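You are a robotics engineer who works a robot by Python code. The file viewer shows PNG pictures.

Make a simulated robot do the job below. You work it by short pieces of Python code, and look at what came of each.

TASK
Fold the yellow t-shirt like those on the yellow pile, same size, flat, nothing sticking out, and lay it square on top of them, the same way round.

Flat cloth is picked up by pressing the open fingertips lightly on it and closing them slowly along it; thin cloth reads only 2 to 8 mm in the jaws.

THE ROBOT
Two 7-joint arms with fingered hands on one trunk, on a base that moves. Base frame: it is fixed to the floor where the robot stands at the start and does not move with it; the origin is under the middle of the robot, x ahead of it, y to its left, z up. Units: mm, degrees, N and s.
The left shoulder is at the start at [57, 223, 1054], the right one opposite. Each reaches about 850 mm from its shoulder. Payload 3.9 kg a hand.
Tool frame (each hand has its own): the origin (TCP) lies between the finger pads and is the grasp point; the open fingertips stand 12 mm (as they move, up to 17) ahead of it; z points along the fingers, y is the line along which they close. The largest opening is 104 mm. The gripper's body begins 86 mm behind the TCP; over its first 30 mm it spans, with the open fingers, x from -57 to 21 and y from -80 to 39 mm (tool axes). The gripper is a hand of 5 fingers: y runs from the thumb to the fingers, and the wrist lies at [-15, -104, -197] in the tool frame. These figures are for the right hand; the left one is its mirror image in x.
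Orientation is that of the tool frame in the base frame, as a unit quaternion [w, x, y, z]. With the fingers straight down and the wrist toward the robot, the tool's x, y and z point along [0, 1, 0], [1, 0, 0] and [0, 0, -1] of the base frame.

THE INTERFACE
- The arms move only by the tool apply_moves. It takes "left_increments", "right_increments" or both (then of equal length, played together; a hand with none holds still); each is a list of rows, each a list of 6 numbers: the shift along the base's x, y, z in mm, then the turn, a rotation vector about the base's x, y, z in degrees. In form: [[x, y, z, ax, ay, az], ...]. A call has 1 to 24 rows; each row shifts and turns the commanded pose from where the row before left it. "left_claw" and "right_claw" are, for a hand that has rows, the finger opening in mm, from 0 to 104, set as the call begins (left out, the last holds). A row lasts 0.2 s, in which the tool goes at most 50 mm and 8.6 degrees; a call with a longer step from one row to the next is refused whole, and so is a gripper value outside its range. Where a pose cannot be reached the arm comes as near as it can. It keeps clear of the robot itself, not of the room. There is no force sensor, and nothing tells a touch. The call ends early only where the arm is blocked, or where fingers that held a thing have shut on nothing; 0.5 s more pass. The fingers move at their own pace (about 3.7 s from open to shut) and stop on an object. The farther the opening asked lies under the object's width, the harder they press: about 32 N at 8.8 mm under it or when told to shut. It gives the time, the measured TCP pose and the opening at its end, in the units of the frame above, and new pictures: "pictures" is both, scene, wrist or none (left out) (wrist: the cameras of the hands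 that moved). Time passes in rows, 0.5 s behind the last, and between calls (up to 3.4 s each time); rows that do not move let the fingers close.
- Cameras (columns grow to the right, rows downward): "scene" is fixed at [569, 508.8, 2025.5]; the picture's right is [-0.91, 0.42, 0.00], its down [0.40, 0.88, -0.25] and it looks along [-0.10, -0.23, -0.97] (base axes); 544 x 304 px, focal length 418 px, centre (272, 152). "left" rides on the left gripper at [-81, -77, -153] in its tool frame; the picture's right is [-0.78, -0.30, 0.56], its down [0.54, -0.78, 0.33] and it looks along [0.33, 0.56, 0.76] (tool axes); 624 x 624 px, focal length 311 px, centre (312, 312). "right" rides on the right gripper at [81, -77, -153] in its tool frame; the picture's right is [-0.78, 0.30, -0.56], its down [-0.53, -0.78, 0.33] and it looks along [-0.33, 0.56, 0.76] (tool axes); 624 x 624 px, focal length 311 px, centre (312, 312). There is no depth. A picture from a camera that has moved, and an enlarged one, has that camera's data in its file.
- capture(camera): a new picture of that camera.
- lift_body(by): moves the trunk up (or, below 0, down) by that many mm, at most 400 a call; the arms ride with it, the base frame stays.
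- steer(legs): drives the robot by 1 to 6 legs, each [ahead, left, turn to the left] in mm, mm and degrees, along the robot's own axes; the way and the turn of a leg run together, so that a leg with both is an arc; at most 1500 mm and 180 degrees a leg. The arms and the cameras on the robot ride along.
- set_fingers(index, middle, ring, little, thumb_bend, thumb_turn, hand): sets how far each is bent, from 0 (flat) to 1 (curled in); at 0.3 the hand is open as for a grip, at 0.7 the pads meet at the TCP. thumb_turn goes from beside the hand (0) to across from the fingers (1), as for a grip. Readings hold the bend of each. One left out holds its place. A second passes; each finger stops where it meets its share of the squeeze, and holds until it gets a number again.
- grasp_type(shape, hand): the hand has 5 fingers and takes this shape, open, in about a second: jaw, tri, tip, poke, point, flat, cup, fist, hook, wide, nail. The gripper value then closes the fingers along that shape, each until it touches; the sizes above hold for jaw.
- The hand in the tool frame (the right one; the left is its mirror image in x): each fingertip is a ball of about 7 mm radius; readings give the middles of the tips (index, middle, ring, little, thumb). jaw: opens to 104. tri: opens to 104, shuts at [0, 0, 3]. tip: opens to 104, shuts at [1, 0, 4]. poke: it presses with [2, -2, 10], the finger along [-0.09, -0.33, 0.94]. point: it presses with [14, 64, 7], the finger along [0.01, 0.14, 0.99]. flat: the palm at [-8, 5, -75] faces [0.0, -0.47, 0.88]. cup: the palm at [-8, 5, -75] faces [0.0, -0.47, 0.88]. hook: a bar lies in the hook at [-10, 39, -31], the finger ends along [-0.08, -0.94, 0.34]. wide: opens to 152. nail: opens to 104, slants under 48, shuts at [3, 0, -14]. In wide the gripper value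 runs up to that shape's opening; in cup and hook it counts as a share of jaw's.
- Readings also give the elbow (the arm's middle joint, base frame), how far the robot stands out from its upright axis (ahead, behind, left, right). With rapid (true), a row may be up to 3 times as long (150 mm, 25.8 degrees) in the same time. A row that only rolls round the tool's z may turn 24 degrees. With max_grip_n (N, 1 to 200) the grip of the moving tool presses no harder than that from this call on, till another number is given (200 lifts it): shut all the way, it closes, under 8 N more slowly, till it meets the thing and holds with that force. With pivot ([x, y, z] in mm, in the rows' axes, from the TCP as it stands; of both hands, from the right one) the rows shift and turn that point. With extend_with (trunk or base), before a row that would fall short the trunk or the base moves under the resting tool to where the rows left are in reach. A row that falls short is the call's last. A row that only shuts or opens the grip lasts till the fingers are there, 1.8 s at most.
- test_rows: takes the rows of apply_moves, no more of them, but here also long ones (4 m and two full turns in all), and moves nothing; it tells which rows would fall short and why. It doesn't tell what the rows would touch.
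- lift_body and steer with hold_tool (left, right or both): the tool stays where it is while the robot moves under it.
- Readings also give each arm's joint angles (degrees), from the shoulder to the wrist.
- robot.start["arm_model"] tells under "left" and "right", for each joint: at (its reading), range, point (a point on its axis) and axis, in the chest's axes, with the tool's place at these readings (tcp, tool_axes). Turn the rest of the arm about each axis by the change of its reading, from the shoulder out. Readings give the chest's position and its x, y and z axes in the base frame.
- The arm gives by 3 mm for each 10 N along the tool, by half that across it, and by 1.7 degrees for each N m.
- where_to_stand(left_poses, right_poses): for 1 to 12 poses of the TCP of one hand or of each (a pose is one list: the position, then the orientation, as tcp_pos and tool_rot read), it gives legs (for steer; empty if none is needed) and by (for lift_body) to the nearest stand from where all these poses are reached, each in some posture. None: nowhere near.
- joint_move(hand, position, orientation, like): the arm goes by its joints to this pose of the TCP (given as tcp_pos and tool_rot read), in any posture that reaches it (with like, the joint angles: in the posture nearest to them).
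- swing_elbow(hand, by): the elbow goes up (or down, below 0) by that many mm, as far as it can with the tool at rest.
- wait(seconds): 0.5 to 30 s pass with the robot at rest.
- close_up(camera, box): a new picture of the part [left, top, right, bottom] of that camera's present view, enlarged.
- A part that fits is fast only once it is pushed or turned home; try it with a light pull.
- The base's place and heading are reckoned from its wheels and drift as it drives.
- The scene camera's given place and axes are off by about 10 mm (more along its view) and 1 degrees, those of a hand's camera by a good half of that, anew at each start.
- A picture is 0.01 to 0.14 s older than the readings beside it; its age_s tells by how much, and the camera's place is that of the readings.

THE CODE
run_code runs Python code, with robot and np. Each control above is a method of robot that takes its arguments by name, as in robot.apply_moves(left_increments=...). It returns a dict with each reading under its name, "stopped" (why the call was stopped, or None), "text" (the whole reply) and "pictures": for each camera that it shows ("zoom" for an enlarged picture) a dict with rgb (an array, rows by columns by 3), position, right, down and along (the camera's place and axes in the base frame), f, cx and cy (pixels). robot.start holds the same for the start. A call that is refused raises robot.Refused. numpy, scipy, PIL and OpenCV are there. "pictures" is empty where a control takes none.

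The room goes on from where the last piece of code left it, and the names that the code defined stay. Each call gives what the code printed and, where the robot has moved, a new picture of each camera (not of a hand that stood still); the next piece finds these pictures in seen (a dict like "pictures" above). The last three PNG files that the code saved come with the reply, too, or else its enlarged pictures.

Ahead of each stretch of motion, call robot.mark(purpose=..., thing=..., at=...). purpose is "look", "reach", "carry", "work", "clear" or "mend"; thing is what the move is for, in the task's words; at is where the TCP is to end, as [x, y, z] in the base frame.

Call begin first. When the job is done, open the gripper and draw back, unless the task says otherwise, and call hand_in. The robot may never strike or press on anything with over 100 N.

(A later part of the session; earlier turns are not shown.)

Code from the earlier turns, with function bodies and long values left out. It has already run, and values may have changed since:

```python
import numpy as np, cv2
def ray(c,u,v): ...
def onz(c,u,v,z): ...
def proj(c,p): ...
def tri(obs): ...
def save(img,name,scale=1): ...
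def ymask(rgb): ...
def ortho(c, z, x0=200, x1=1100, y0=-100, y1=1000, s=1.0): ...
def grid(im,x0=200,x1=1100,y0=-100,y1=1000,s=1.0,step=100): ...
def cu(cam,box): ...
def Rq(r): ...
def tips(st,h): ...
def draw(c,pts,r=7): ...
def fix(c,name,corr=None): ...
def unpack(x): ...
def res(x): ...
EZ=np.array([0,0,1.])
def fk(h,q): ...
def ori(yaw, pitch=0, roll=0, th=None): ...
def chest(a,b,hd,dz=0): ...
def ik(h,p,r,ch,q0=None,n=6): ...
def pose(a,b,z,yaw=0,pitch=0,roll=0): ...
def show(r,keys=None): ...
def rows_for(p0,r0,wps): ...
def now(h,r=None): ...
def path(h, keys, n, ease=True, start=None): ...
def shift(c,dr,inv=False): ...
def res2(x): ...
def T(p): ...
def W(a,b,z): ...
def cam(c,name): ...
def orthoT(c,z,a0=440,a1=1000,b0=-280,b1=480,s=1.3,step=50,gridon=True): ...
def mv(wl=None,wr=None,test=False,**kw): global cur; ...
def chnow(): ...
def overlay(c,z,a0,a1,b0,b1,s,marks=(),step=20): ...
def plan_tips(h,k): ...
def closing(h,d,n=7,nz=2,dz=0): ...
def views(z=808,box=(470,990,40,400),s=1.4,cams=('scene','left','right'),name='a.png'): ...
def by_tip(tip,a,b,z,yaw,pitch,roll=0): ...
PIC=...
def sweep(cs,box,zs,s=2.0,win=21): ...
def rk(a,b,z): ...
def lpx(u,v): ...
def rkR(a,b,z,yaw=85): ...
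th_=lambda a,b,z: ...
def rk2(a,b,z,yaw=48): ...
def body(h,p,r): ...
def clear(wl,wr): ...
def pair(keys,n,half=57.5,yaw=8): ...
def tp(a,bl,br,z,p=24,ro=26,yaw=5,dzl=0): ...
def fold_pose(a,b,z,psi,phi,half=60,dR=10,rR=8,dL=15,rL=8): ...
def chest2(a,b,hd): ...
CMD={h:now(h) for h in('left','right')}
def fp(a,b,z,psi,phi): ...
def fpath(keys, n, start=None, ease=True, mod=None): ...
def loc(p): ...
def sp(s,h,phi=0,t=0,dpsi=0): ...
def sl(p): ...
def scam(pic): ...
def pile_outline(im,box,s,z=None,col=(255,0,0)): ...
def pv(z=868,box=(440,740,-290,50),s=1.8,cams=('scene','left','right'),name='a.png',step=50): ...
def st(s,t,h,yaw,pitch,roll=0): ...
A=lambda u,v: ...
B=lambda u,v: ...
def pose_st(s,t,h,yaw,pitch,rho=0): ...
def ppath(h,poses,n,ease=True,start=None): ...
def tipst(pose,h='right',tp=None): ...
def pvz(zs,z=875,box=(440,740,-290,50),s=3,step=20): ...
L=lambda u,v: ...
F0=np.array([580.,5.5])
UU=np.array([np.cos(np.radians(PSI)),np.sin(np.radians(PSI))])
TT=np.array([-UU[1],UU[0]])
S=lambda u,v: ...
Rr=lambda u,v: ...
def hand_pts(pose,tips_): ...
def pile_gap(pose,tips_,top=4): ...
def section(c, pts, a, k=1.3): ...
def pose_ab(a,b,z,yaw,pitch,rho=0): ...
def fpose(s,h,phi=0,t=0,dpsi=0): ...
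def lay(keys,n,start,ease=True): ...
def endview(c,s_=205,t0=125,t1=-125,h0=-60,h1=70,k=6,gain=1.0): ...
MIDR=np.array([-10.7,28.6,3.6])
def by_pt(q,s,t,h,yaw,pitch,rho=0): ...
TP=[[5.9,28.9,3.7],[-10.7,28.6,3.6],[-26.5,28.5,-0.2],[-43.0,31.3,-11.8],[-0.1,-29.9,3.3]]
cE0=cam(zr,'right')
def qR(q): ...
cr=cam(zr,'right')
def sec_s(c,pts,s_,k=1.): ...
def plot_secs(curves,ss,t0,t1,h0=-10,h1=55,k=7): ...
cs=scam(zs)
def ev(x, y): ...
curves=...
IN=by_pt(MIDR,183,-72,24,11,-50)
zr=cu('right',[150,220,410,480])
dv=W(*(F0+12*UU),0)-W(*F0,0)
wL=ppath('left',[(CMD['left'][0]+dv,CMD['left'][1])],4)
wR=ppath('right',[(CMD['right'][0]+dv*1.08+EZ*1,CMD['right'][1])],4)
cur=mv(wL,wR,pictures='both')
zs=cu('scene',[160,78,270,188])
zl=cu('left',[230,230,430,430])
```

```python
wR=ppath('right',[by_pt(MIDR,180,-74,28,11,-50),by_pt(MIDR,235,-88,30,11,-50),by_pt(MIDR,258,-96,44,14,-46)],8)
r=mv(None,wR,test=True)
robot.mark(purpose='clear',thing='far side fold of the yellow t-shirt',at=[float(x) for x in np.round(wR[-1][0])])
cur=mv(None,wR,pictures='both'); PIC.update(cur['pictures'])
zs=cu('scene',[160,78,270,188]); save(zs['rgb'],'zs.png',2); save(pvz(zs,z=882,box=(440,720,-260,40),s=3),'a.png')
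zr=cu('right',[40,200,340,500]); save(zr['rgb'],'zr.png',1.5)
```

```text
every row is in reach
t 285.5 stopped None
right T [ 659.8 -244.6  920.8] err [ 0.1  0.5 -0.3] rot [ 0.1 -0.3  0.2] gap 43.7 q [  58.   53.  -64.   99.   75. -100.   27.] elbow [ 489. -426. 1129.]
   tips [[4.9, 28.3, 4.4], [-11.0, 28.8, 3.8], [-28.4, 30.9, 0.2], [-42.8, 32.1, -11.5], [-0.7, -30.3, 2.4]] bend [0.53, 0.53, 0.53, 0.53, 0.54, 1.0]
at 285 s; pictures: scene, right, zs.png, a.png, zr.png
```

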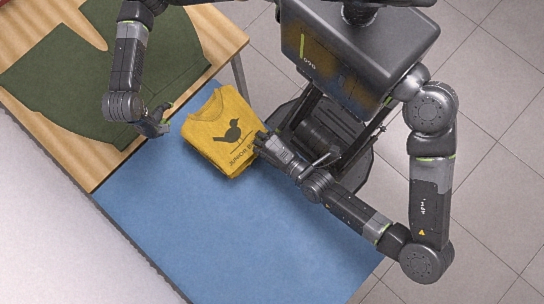

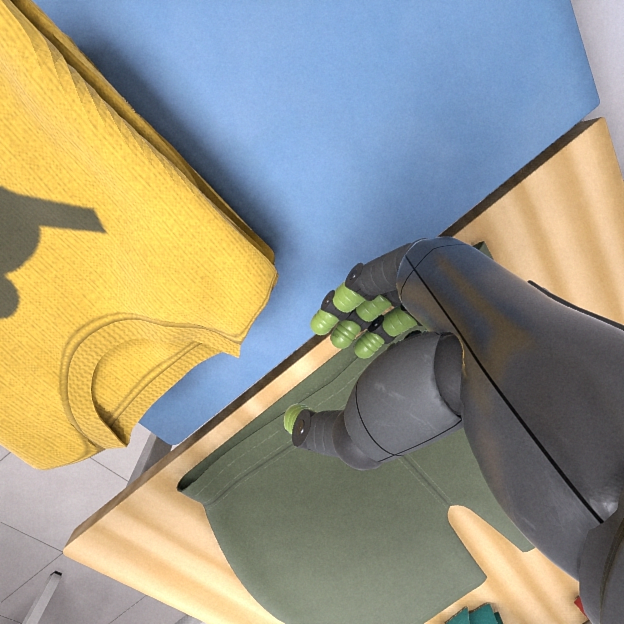

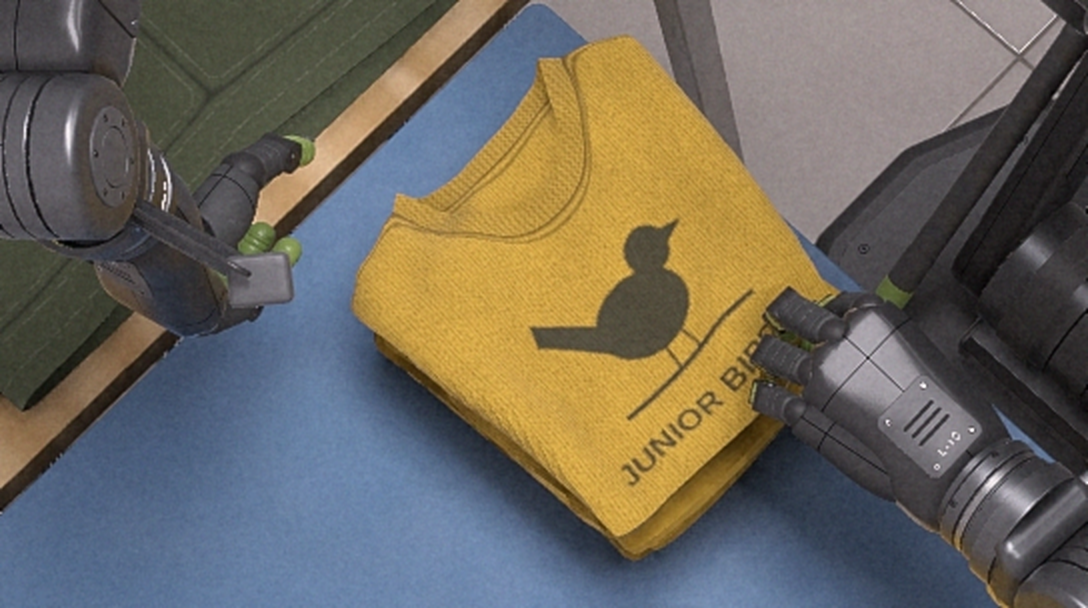

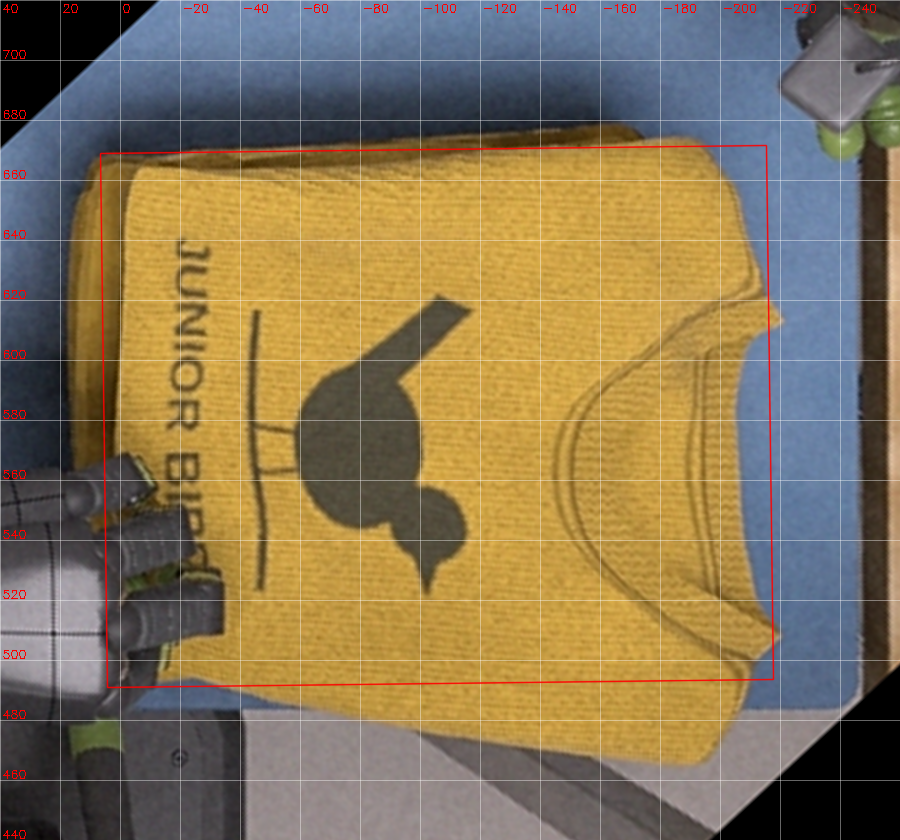

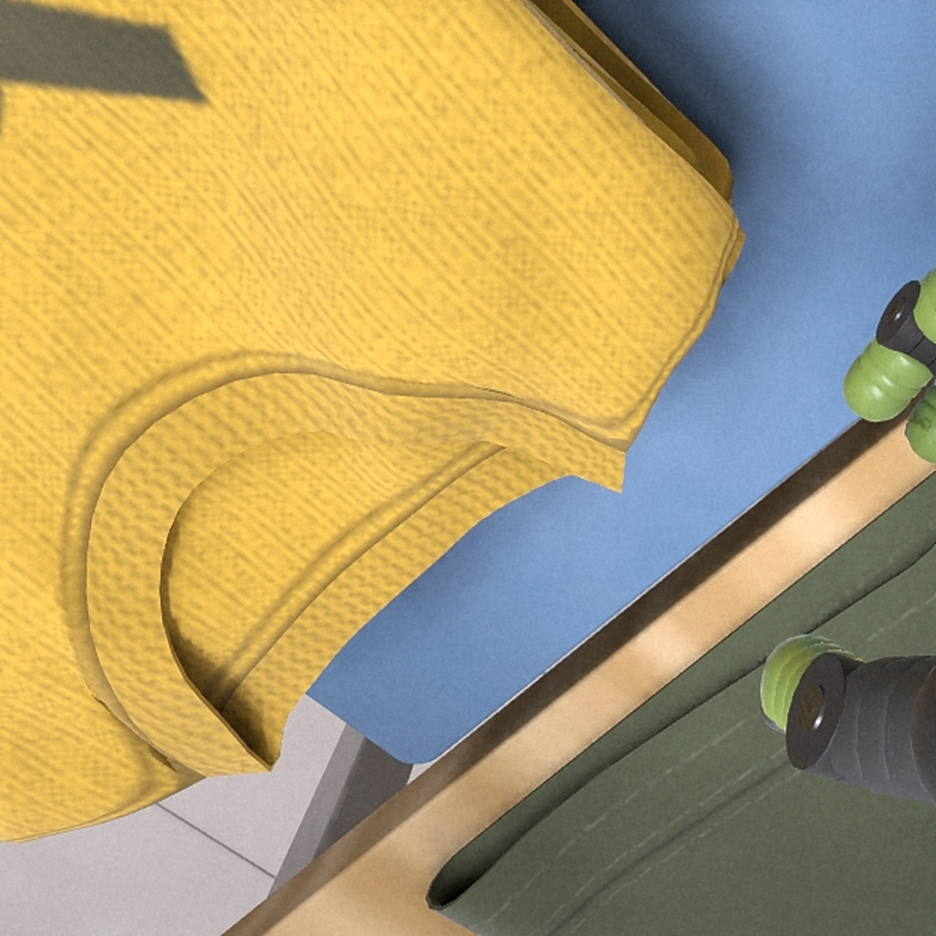

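```python
THR=np.array([-0.5,-30.1,2.8])
SO=by_pt(THR,232,132,24,86,48)
print(sl(SO[0]),sl(CMD['right'][0]))
wR=ppath('right',[pose_st(265,-40,95,40,-15),pose_st(262,60,90,70,25),SO],22)
rows=np.array(rows_for(*CMD['right'],wR)); print(np.round(np.linalg.norm(rows[:,:3],axis=1)),np.round(np.linalg.norm(rows[:,3:],axis=1),1))
r=mv(None,wR+[by_pt(THR,175,132,24,86,48),by_pt(THR,175,66,24,92,48)],test=True)
for w in wR[::3]: print([list(np.round(x).astype(int)) for x in tipst(w,tp=TP)].__repr__().replace('np.int64',''))
robot.mark(purpose='reach',thing='near side fold of the yellow t-shirt',at=[float(x) for x in np.round(SO[0])])
if 'every row' in r['text']:
    cur=mv(None,wR,pictures='both'); PIC.update(cur['pictures'])
    zr=cu('right',[290,290,530,530]); save(zr['rgb'],'zr.png',1.5)
    zl=cu('left',[310,230,420,340]); save(zl['rgb'],'zl.png',1.3)
    zs=cu('scene',[195,72,265,142]); save(zs['rgb'],'zs.png',2)
```

```text
[214.  131.   48.2] [251.6 -76.7  67.1]
[ 4.  5.  5.  6.  7.  7.  7.  8.  9. 11. 13. 14. 15. 15. 15. 14. 15. 17.
 17. 17. 15. 12.] [3.  3.7 4.3 4.8 5.3 5.7 6.  6.3 6.4 6.6 6.7 6.7 6.6 6.5 6.3 6.  5.7 5.3
 4.8 4.3 3.7 3. ]
every row is in reach
[[(242), (-91), (48)], [(258), (-96), (48)], [(273), (-102), (50)], [(286), (-116), (57)], [(260), (-52), (88)]]
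[[(244), (-84), (64)], [(259), (-90), (64)], [(273), (-98), (66)], [(284), (-113), (74)], [(269), (-42), (97)]]
[[(244), (-66), (80)], [(257), (-76), (80)], [(270), (-86), (83)], [(280), (-101), (93)], [(280), (-25), (101)]]
[[(243), (-37), (88)], [(255), (-49), (88)], [(266), (-60), (91)], [(275), (-75), (102)], [(290), (-1), (94)]]
[[(243), (10), (95)], [(252), (-4), (94)], [(261), (-17), (97)], [(269), (-32), (109)], [(295), (35), (84)]]
[[(233), (58), (99)], [(239), (43), (99)], [(246), (29), (102)], [(254), (14), (114)], [(285), (71), (74)]]
[[(212), (102), (86)], [(215), (86), (85)], [(221), (71), (88)], [(229), (56), (98)], [(258), (106), (49)]]
[[(192), (135), (67)], [(193), (119), (67)], [(197), (103), (70)], [(205), (87), (79)], [(232), (132), (24)]]
t 292.1 stopped None
right T [ 451.8 -209.2  901.8] err [ 0.2  0.8 -0.4] rot [ 0.2 -0.  -0.2] gap 43.7 q [-37.  35.  25. 108. 127. -94. -98.] elbow [ 160. -369. 1014.]
   tips [[4.9, 28.3, 4.4], [-11.0, 28.8, 3.8], [-28.4, 30.9, 0.2], [-42.8, 32.1, -11.5], [-0.7, -30.3, 2.4]] bend [0.53, 0.53, 0.53, 0.53, 0.54, 1.0]
at 292 s; pictures: scene, right, zr.png, zl.png, zs.png
```

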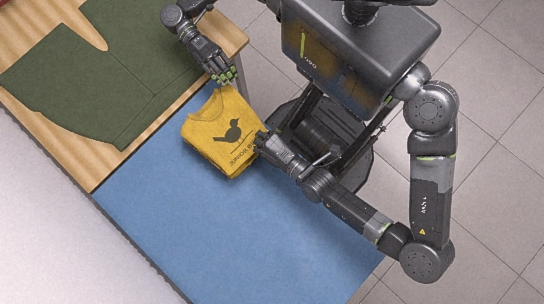

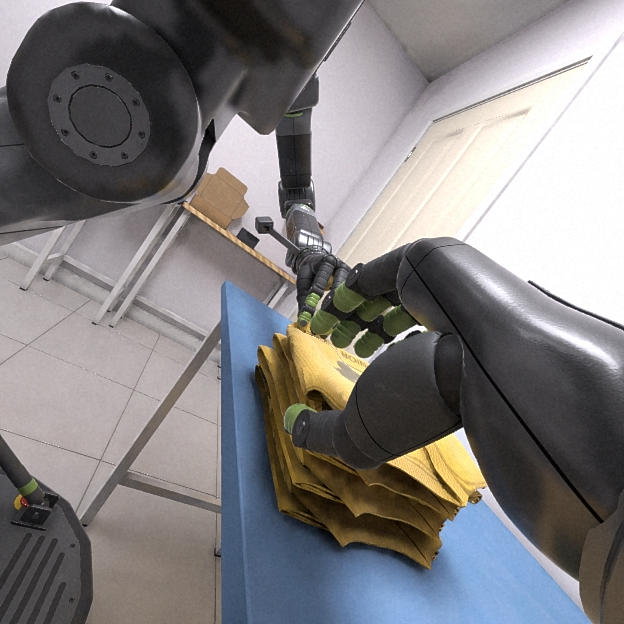

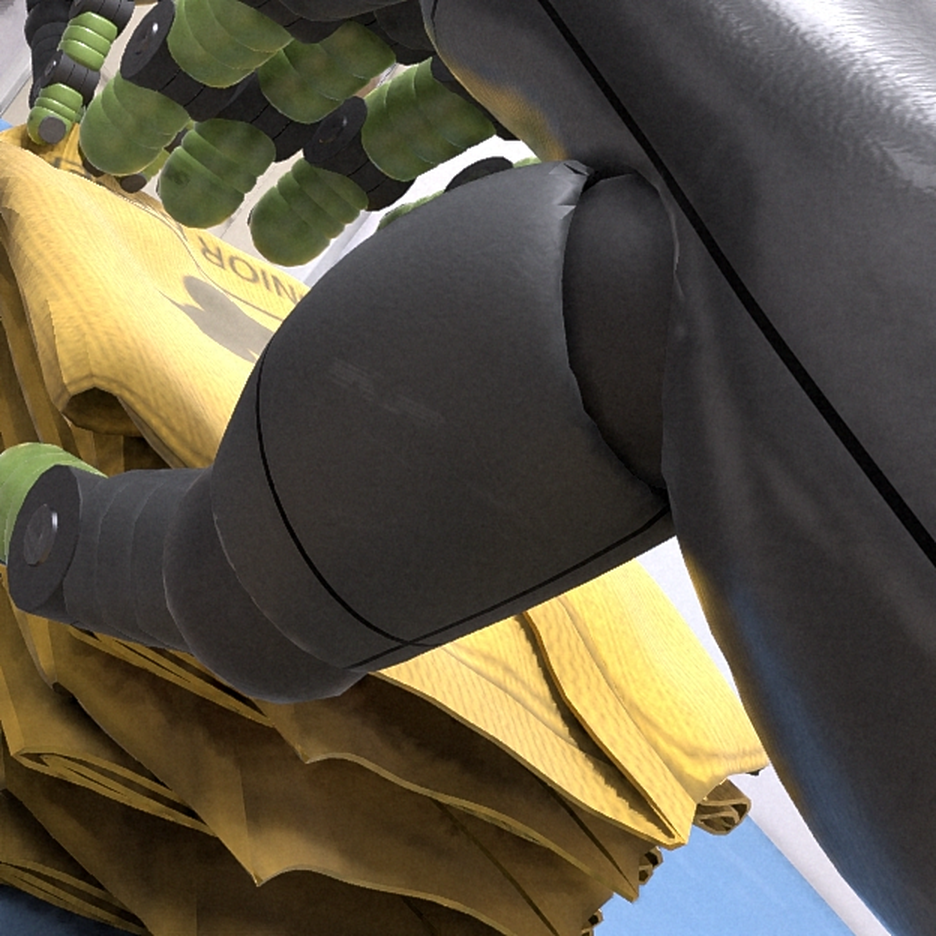

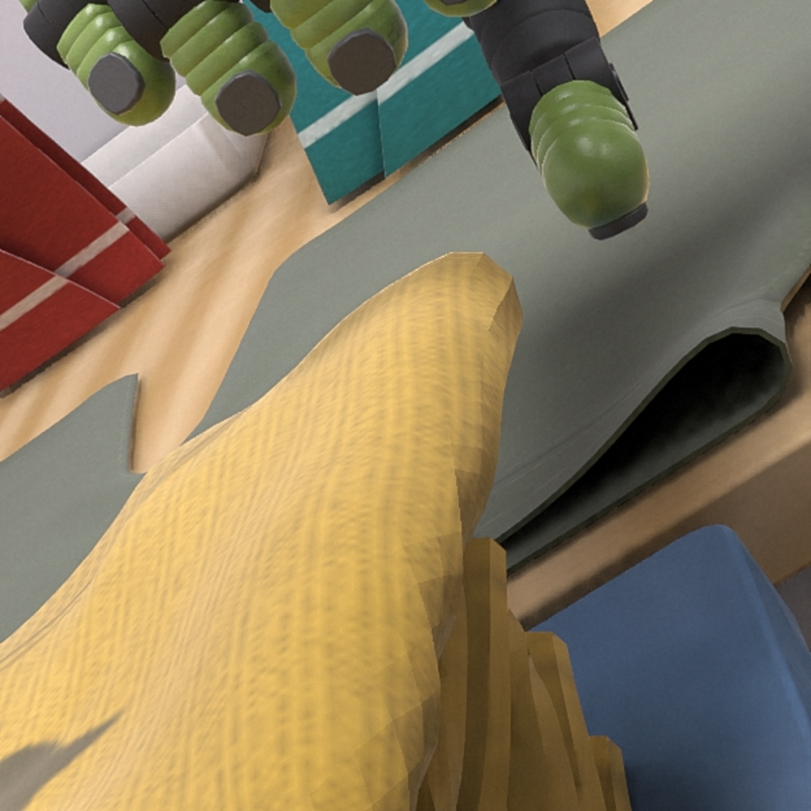

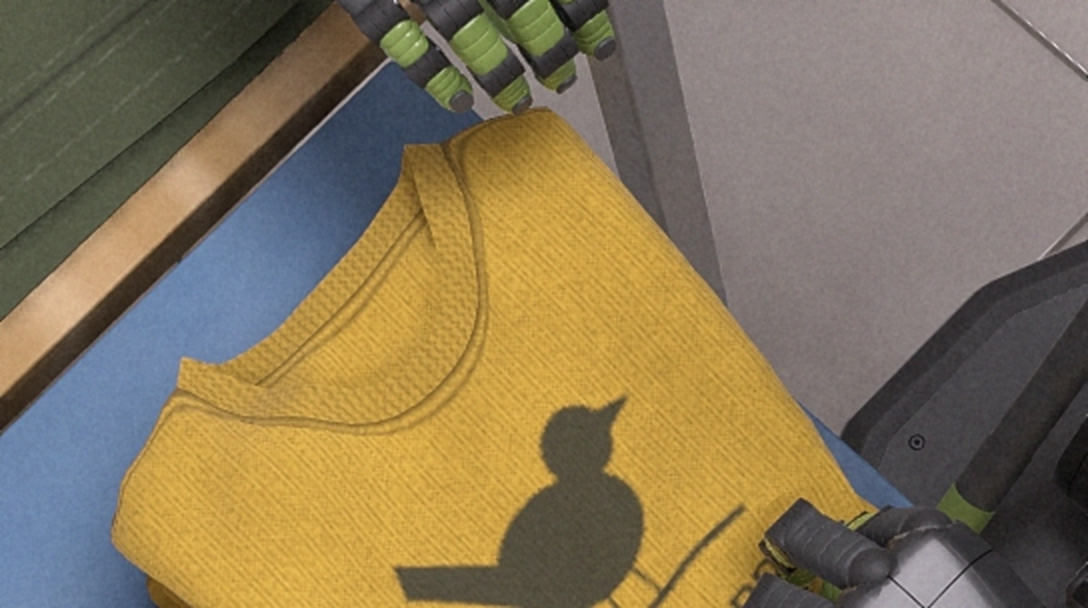

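```python
cr=cam(zr,'right'); cl=cam(zl,'left'); cs=scam(zs)
for nm,obs in (('corner top',[(cr,72/1.5,395/1.5),(cl,490/1.3,256/1.3),(cs,548/2,110/2)]),('corner bottom',[(cr,66/1.5,418/1.5),(cl,521/1.3,318/1.3)]),('far sh',[(cr,765/1.5,770/1.5),(cs,112/2,535/2)]),('far collar',[(cr,681/1.5,843/1.5),(cs,183/2,358/2)])):
    p,e=tri(obs); print(nm,sl(p),e)
z1=cu('right',[255,320,355,420]); save((255*(z1['rgb']/255.)**.7).astype(np.uint8),'z1.png',1.4)
print(sl(cr['position']),sl(cl['position']))
curves=[(cs,[(548,110),(600,165),(660,235),(730,310),(800,410),(865,505)],2,(255,150,0)),
 (cl,[(521,318),(503,370),(497,460),(480,525),(450,600),(437,700),(420,811)],1.3,(0,0,255)),
 (cr,[(62,412),(40,355),(20,280),(0,225)],1.5,(255,0,0))]
save(plot_secs(curves,(120,150,175,190),130,70),'a.png')
```

```text
corner top [198.4 116.7  28.1] [array([ 4.5, -4.4]), array([5.8, 7.7]), array([-0.4, -1.1])]
corner bottom [196.4 114.6  20.9] [array([-4.1,  1.1]), array([-5.6, -1.5])]
far sh [202.9 -91.   26.8] [array([-8. , -4.3]), array([-3.8, -1.1])]
far collar [232.5 -30.   17.3] [array([-5.4, -3.3]), array([-2.2, -0.6])]
[366.6 224.9  89.1] [-139.   146.5  100.5]
at 292 s; pictures: z1.png, a.png
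```

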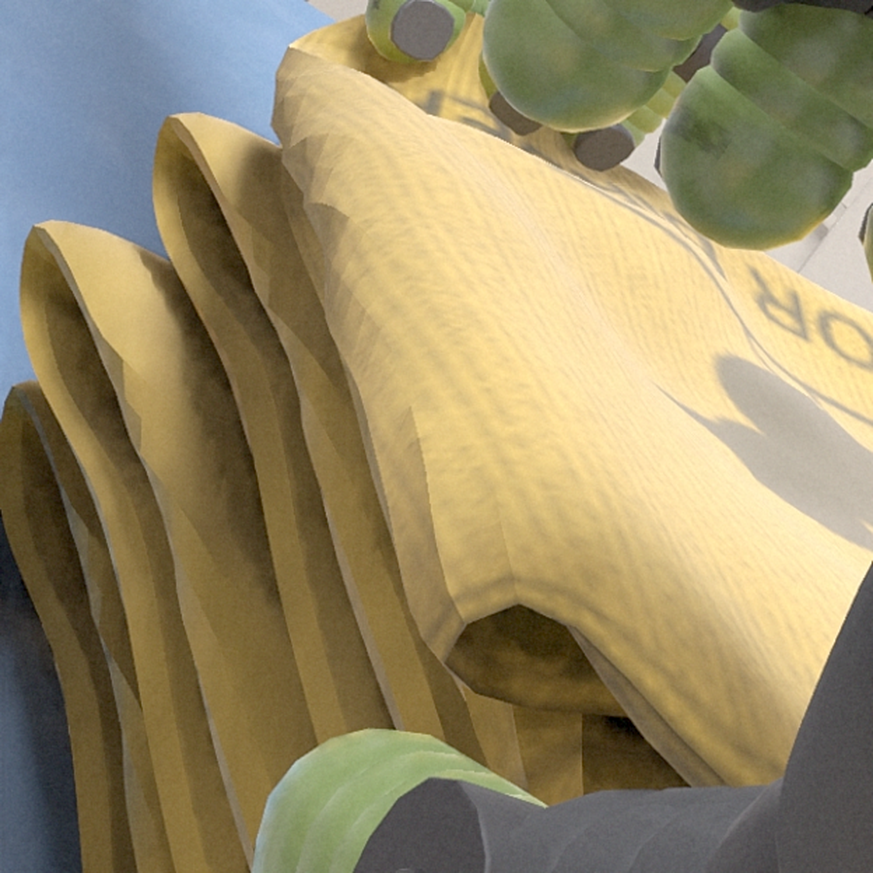

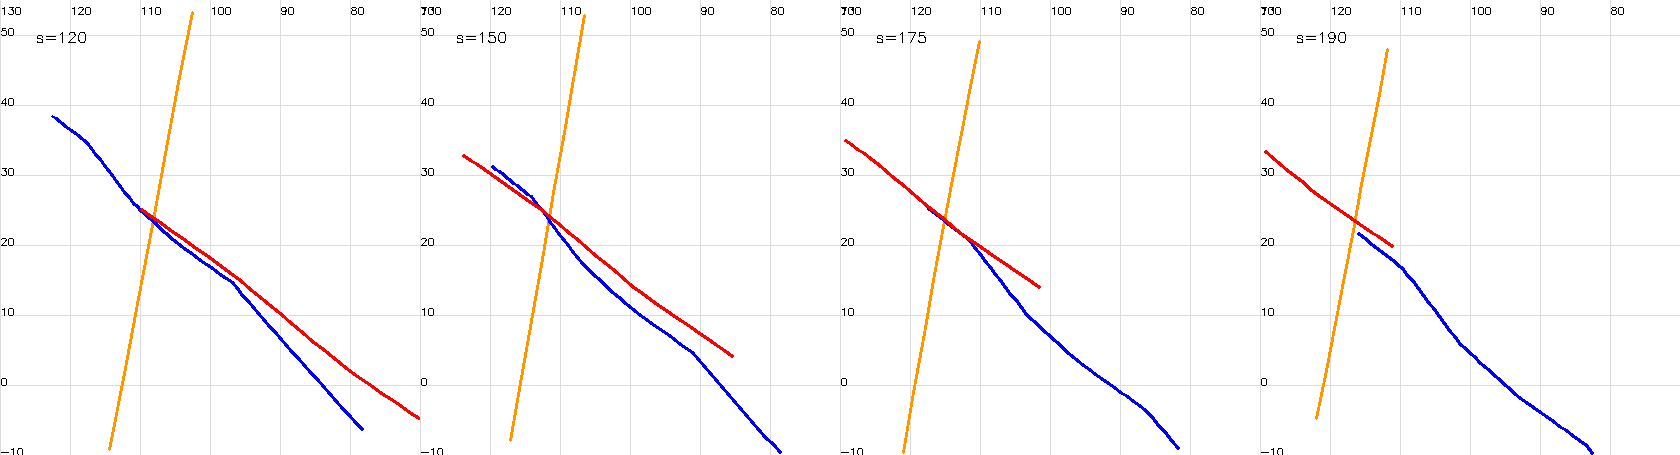

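```python
TH34=np.array([-0.3,-24.6,3.3])
P1=by_pt(TH34,186,130,22,76,50); P2=by_pt(TH34,185,96,22.5,78,50); P3=by_pt(TH34,185,68,23,82,50)
wR=ppath('right',[by_pt(TH34,200,134,22,78,50),P1,P2],11)
r=mv(None,wR+[P3],test=True)
robot.mark(purpose='work',thing='near side fold of the yellow t-shirt',at=[float(x) for x in np.round(P3[0])])
if 'every row' in r['text']:
    cur=mv(None,wR,right_claw=34,pictures='both'); PIC.update(cur['pictures'])
    z1=cu('right',[245,310,375,440]); save((255*(z1['rgb']/255.)**.7).astype(np.uint8),'z1.png',1.3)
    zl=cu('left',[290,230,410,350]); save(zl['rgb'],'zl.png',1.3)
    zs=cu('scene',[160,70,270,188]); save(pvz(zs,z=882,box=(440,720,-260,40),s=3),'a.png')
```

```text
every row is in reach
t 294.8 stopped None
right T [ 489.9 -166.4  896.9] err [ 1.2  1.2 -0.6] rot [ 0.2 -0.1 -0.1] gap 33.9 q [-34.  29.  20. 112. 123. -83. -95.] elbow [ 163. -341.  990.]
   tips [[6.4, 23.8, 3.9], [-10.2, 24.0, 3.9], [-28.3, 24.8, -0.1], [-42.4, 26.6, -11.5], [-0.8, -24.4, 3.3]] bend [0.57, 0.57, 0.57, 0.57, 0.57, 1.0]
at 295 s; pictures: scene, right, z1.png, zl.png, a.png
```

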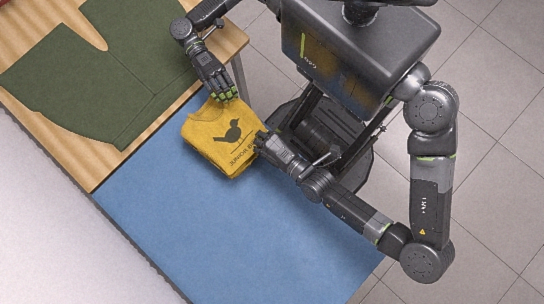

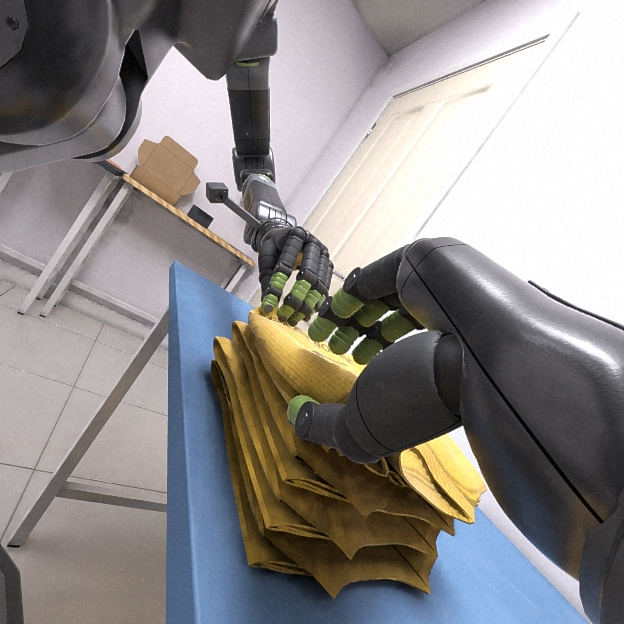

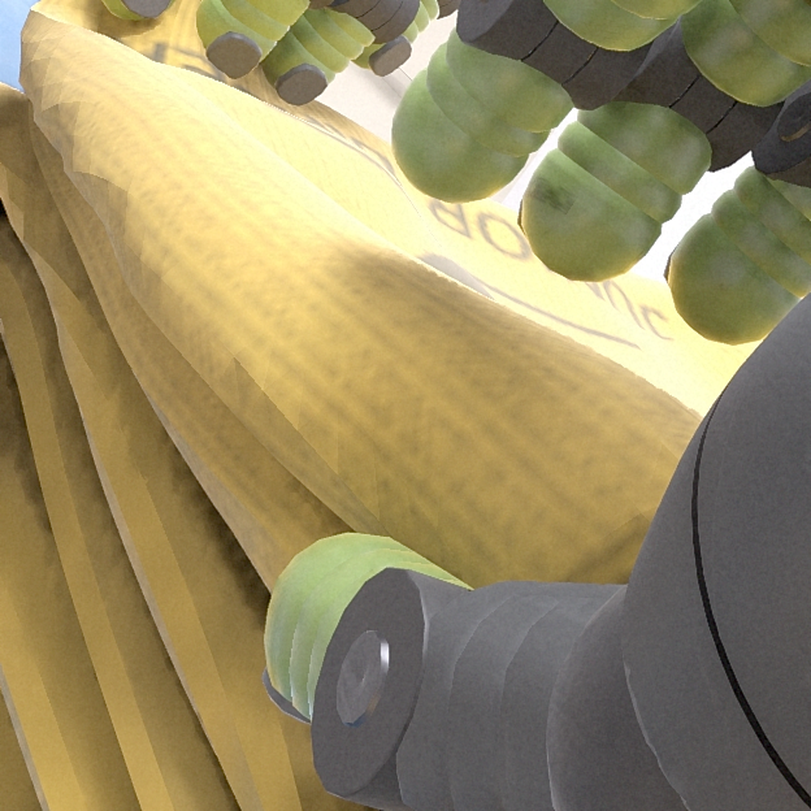

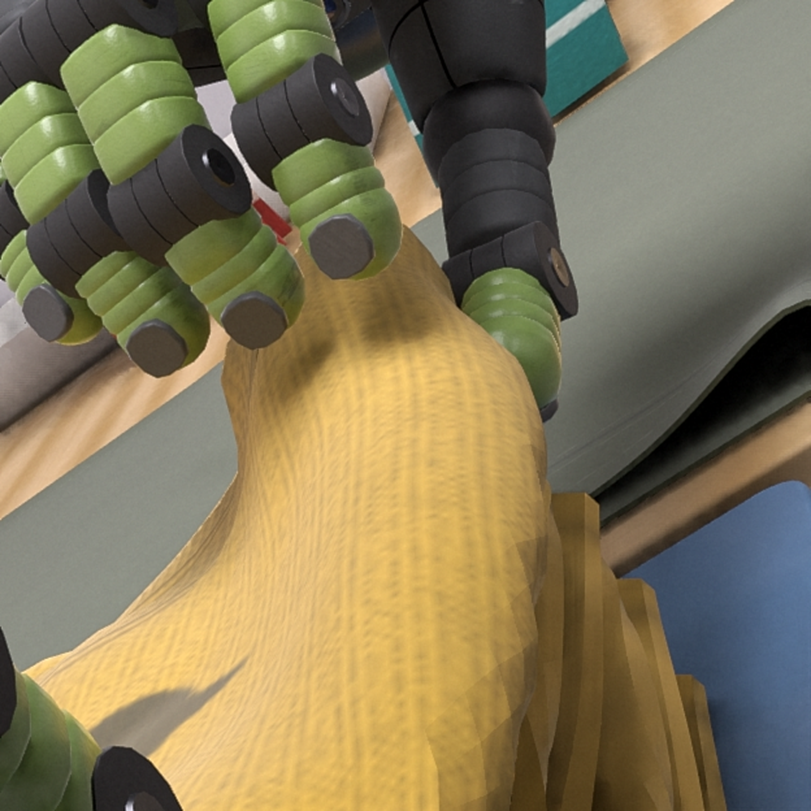

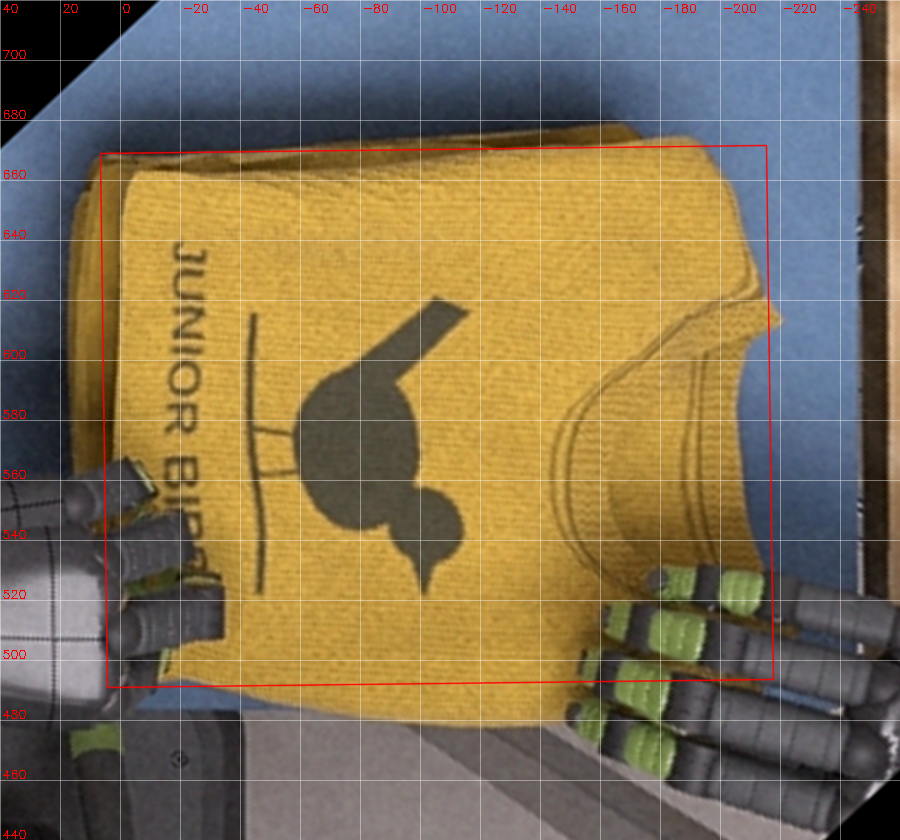

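```python
P3=by_pt(THR,183,68,23,80,52)
wR=ppath('right',[P3],6)
cur=mv(None,wR,right_claw=45,pictures='both'); PIC.update(cur['pictures'])
z1=cu('right',[235,300,385,450]); save((255*(z1['rgb']/255.)**.7).astype(np.uint8),'z1.png',1.3)
zl=cu('left',[270,230,410,370]); save(zl['rgb'],'zl.png',1.3)
zs=cu('scene',[160,70,270,188]); save(pvz(zs,z=882,box=(440,720,-260,40),s=3),'a.png')
```

```text
t 296.4 stopped None
right T [ 517.3 -161.4  902. ] err [ 0.7  0.7 -0.4] rot [-0.1 -0.1 -0.1] gap 44.1 q [-27.  31.  16. 108. 124. -84. -93.] elbow [ 195. -346.  977.]
   tips [[5.6, 29.0, 3.1], [-10.6, 29.0, 3.9], [-27.5, 29.9, 0.8], [-43.6, 32.2, -12.6], [-0.1, -30.0, 2.9]] bend [0.53, 0.53, 0.53, 0.53, 0.53, 1.0]
at 297 s; pictures: scene, right, z1.png, zl.png, a.png
```

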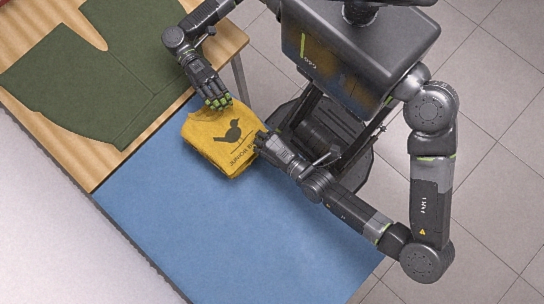

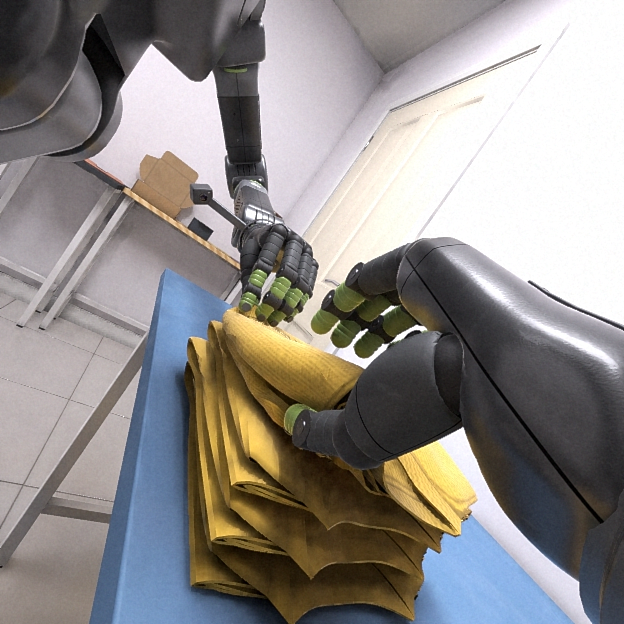

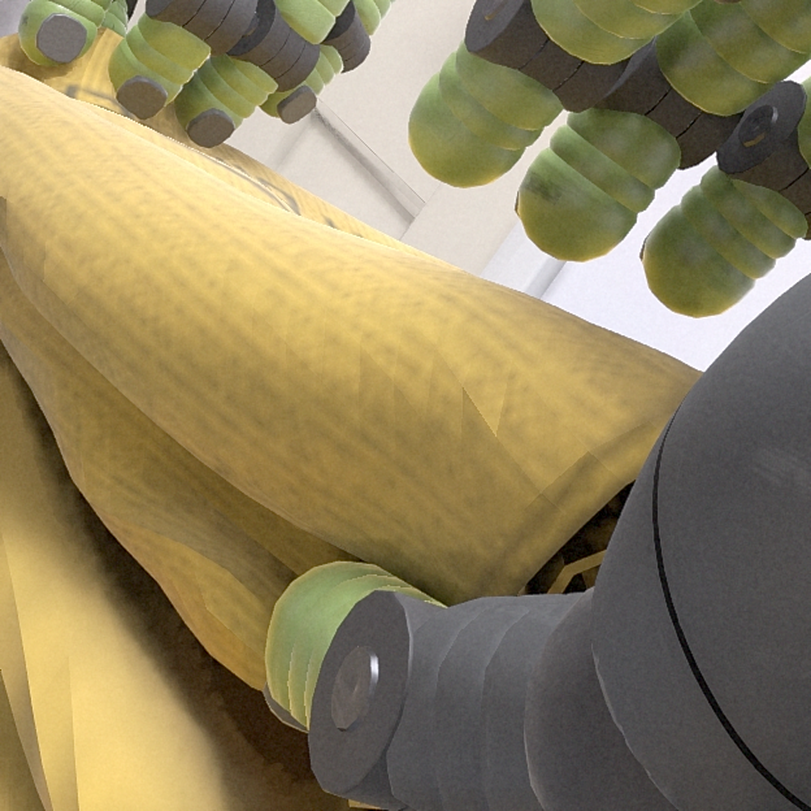

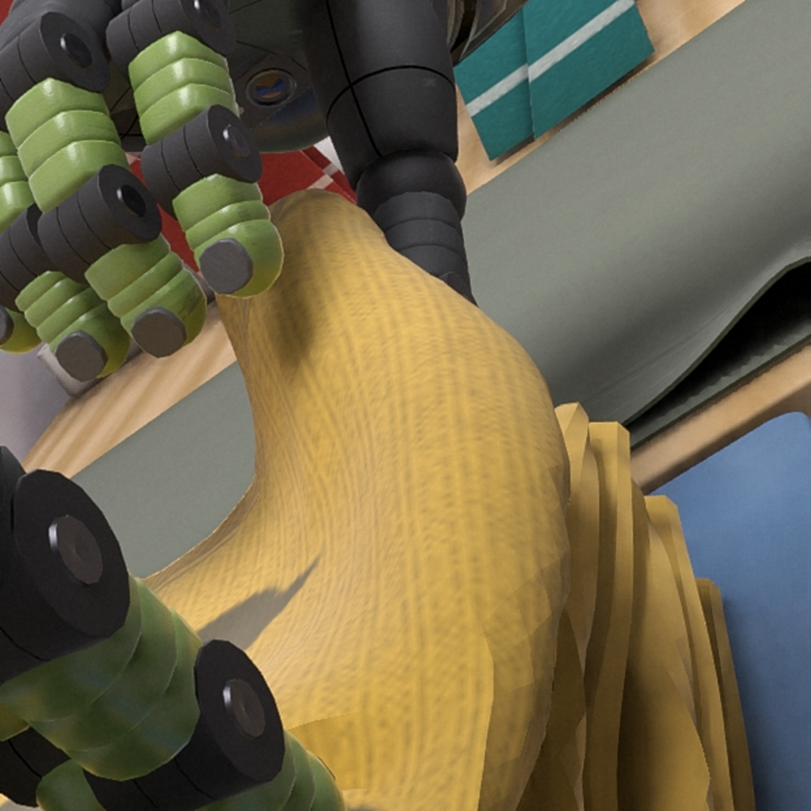

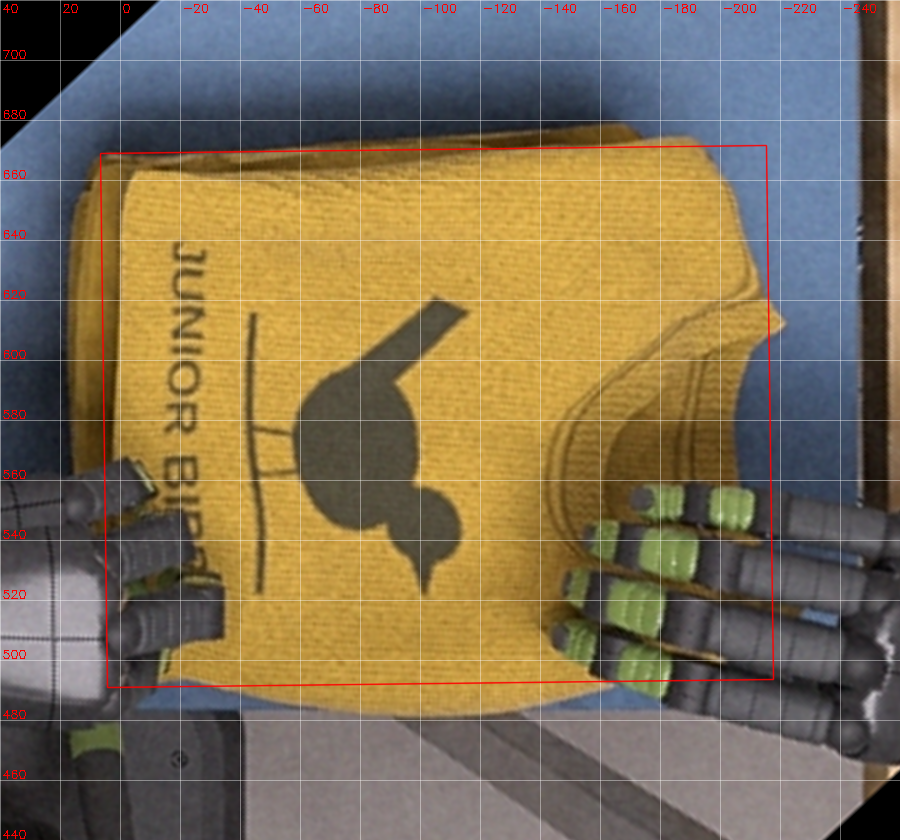

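```python
wR=ppath('right',[by_pt(THR,205,67,28,82,50),by_pt(THR,262,62,42,86,46)],7)
r=mv(None,wR,test=True)
robot.mark(purpose='clear',thing='near side fold of the yellow t-shirt',at=[float(x) for x in np.round(wR[-1][0])])
cur=mv(None,wR,pictures='both'); PIC.update(cur['pictures'])
z1=cu('right',[170,270,370,470]); save((255*(z1['rgb']/255.)**.7).astype(np.uint8),'z1.png',1.3)
zl=cu('left',[270,230,410,370]); save(zl['rgb'],'zl.png',1.3)
zs=cu('scene',[160,70,270,188]); save(pvz(zs,z=882,box=(440,720,-260,40),s=3),'a.png')
```

```text
every row is in reach
t 298.6 stopped None
right T [ 523.  -237.9  919.1] err [ 1.   0.4 -0.5] rot [ 0.1 -0.1 -0.3] gap 44.1 q [-23.  41.  21. 101. 127. -94. -92.] elbow [ 226. -393. 1003.]
   tips [[5.6, 29.0, 3.1], [-10.6, 29.0, 3.9], [-27.5, 29.9, 0.8], [-43.6, 32.2, -12.6], [-0.1, -30.0, 2.9]] bend [0.53, 0.53, 0.53, 0.53, 0.53, 1.0]
at 299 s; pictures: scene, right, z1.png, zl.png, a.png
```

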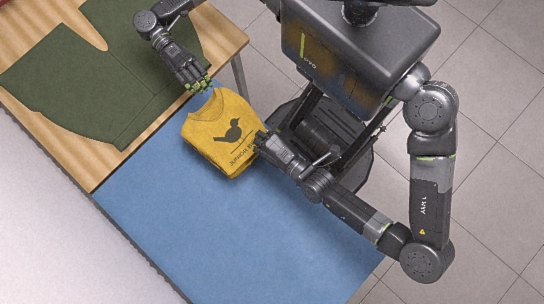

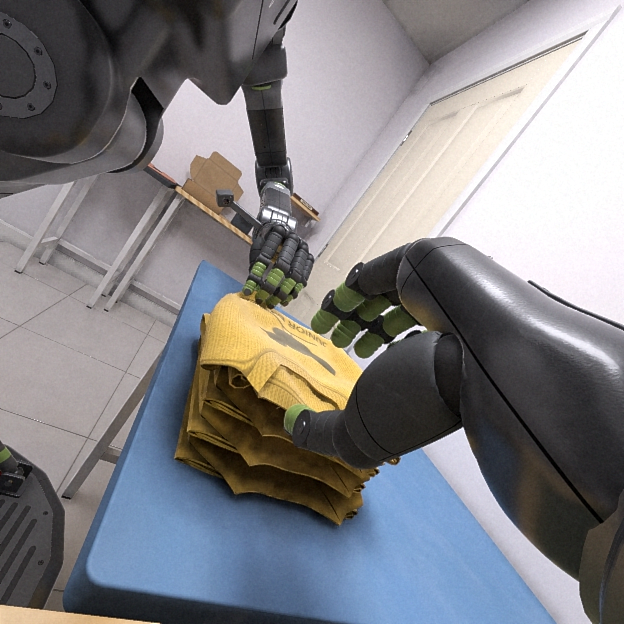

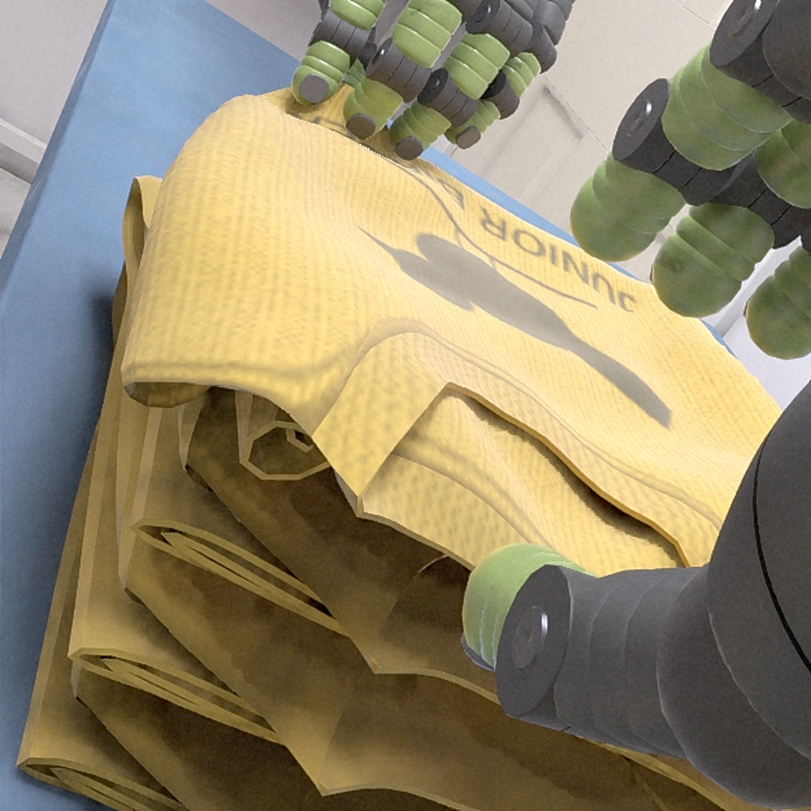

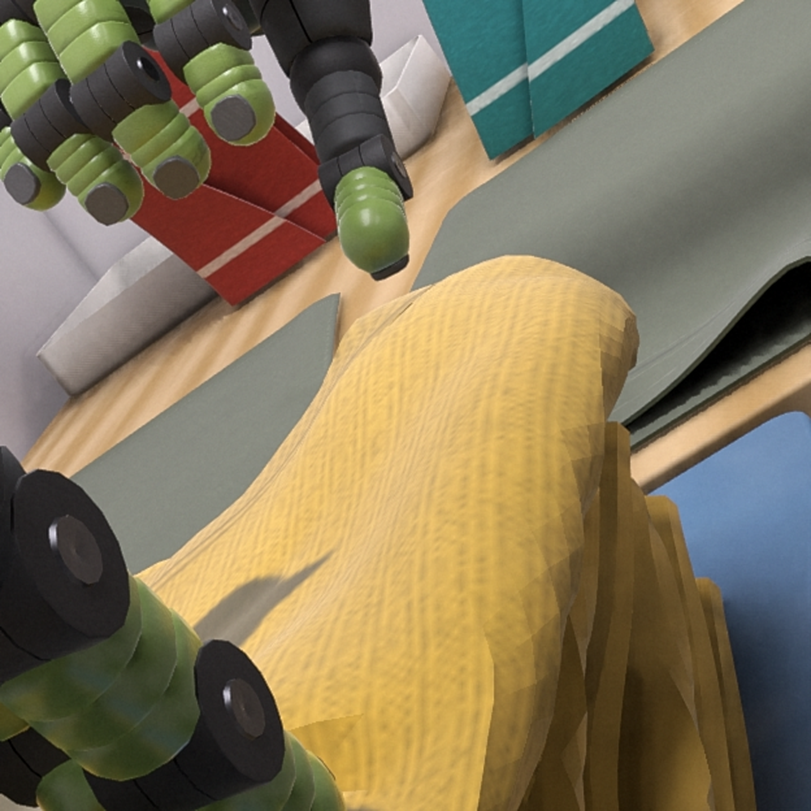

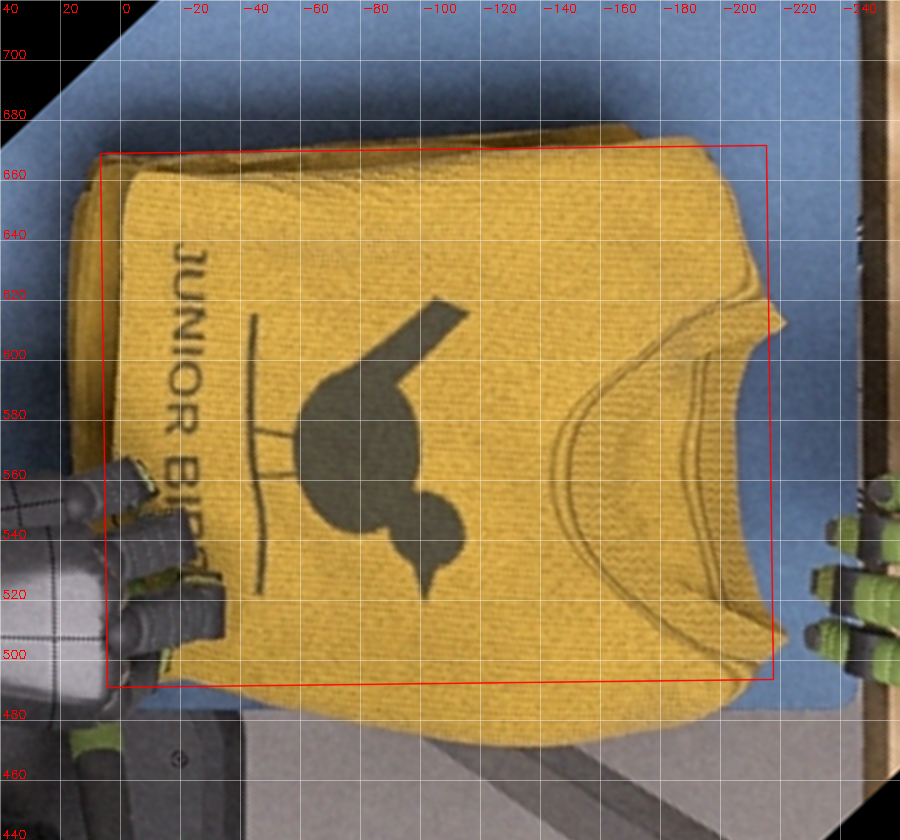

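```python
s0,t0,h0=sl(CMD['left'][0]); print(s0,t0,h0)
THL=THR*[-1,1,1]
LS=by_pt(THL,138,130,23,-88,44)
wl1=ppath('left',[pose_st(s0-9,t0,h0+8,-89.3,42),pose_st(s0-24,t0+4,h0+12,-89.3,42)],6)
wl2=ppath('left',[pose_st(-8,105,56,-89,43),pose_st(60,130,52,-88,44),LS],16,start=wl1[-1])
wL=wl1+wl2
SO=by_pt(MIDR,166,-116,24,6,-50)
wR=ppath('right',[pose_st(258,-40,98,62,12),pose_st(205,-118,85,28,-30),SO],22)
print(clear(wL,wR))
for w,h in ((wL,'left'),(wR,'right')):
    rows=np.array(rows_for(*CMD[h],w)); print(np.round(np.linalg.norm(rows[:,:3],axis=1)),np.round(np.linalg.norm(rows[:,3:],axis=1),1))
r=mv(wL+[by_pt(THL,138,90,23,-88,44)],wR+[by_pt(MIDR,166,-60,24,6,-50)],test=True)
for w in wR[::3]: print([list(np.round(x).astype(int)) for x in tipst(w,tp=TP)].__repr__().replace('np.int64',''))
for w in wL[::3]: print([list(np.round(x).astype(int)) for x in tipst(w,tp=[list(np.array(t)*[-1,1,1]) for t in TP])].__repr__().replace('np.int64',''))
```

```text
13.0 61.5 37.0
[178. 185. 194. 204. 211. 218. 225. 233. 239. 240. 238. 228. 209. 199.
 198. 203. 195. 184. 172. 163. 155. 151.]
[ 4.  5.  5.  6.  5.  4. 10. 12. 12.  9. 12. 16. 18. 18. 16. 16. 15. 15.
 14. 12. 10.  8.] [0.  0.  0.  0.  0.  0.  0.2 0.3 0.3 0.3 0.3 0.3 0.3 0.3 0.1 0.  0.  0.
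 0.  0.  0.  0. ]
[10. 12. 14. 15. 15. 15. 14. 12. 12. 13. 14. 14. 14. 13. 11.  9. 10. 11.
 12. 12. 11.  9.] [3.2 3.9 4.5 5.1 5.6 6.  6.4 6.6 6.9 7.  7.1 7.1 7.  6.9 6.6 6.3 6.  5.6
 5.1 4.5 3.9 3.2]
every row is in reach
[[(222), (55), (87)], [(224), (38), (86)], [(229), (23), (89)], [(236), (7), (99)], [(265), (54), (47)]]
[[(228), (13), (97)], [(232), (-3), (96)], [(238), (-18), (99)], [(246), (-33), (110)], [(278), (20), (66)]]
[[(230), (-35), (102)], [(238), (-50), (102)], [(246), (-64), (105)], [(253), (-78), (117)], [(284), (-16), (85)]]
[[(224), (-77), (94)], [(234), (-90), (94)], [(244), (-102), (97)], [(252), (-117), (108)], [(274), (-46), (93)]]
[[(207), (-116), (81)], [(220), (-126), (80)], [(232), (-137), (83)], [(241), (-152), (93)], [(248), (-76), (97)]]
[[(188), (-136), (66)], [(203), (-144), (67)], [(216), (-152), (70)], [(227), (-167), (78)], [(216), (-94), (97)]]
[[(167), (-130), (44)], [(183), (-134), (44)], [(198), (-140), (47)], [(212), (-154), (54)], [(184), (-90), (84)]]
[[(150), (-115), (24)], [(166), (-116), (24)], [(182), (-120), (26)], [(197), (-132), (32)], [(159), (-78), (69)]]
[[(35), (67), (56)], [(34), (51), (56)], [(32), (35), (59)], [(26), (18), (70)], [(-9), (61), (17)]]
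[[(21), (69), (64)], [(21), (52), (64)], [(18), (36), (67)], [(13), (20), (77)], [(-23), (63), (25)]]
[[(11), (81), (68)], [(11), (64), (68)], [(8), (49), (70)], [(3), (32), (81)], [(-32), (75), (28)]]
[[(17), (111), (73)], [(17), (95), (73)], [(14), (79), (76)], [(8), (62), (86)], [(-26), (106), (33)]]
[[(59), (127), (71)], [(59), (111), (71)], [(56), (95), (74)], [(50), (78), (84)], [(16), (122), (31)]]
[[(107), (140), (68)], [(106), (124), (68)], [(104), (108), (70)], [(97), (92), (81)], [(64), (135), (27)]]
[[(151), (140), (65)], [(150), (124), (65)], [(147), (108), (68)], [(141), (91), (78)], [(108), (135), (25)]]
[[(181), (135), (63)], [(180), (119), (63)], [(178), (103), (66)], [(171), (87), (76)], [(138), (130), (23)]]
at 299 s; pictures: scene
```

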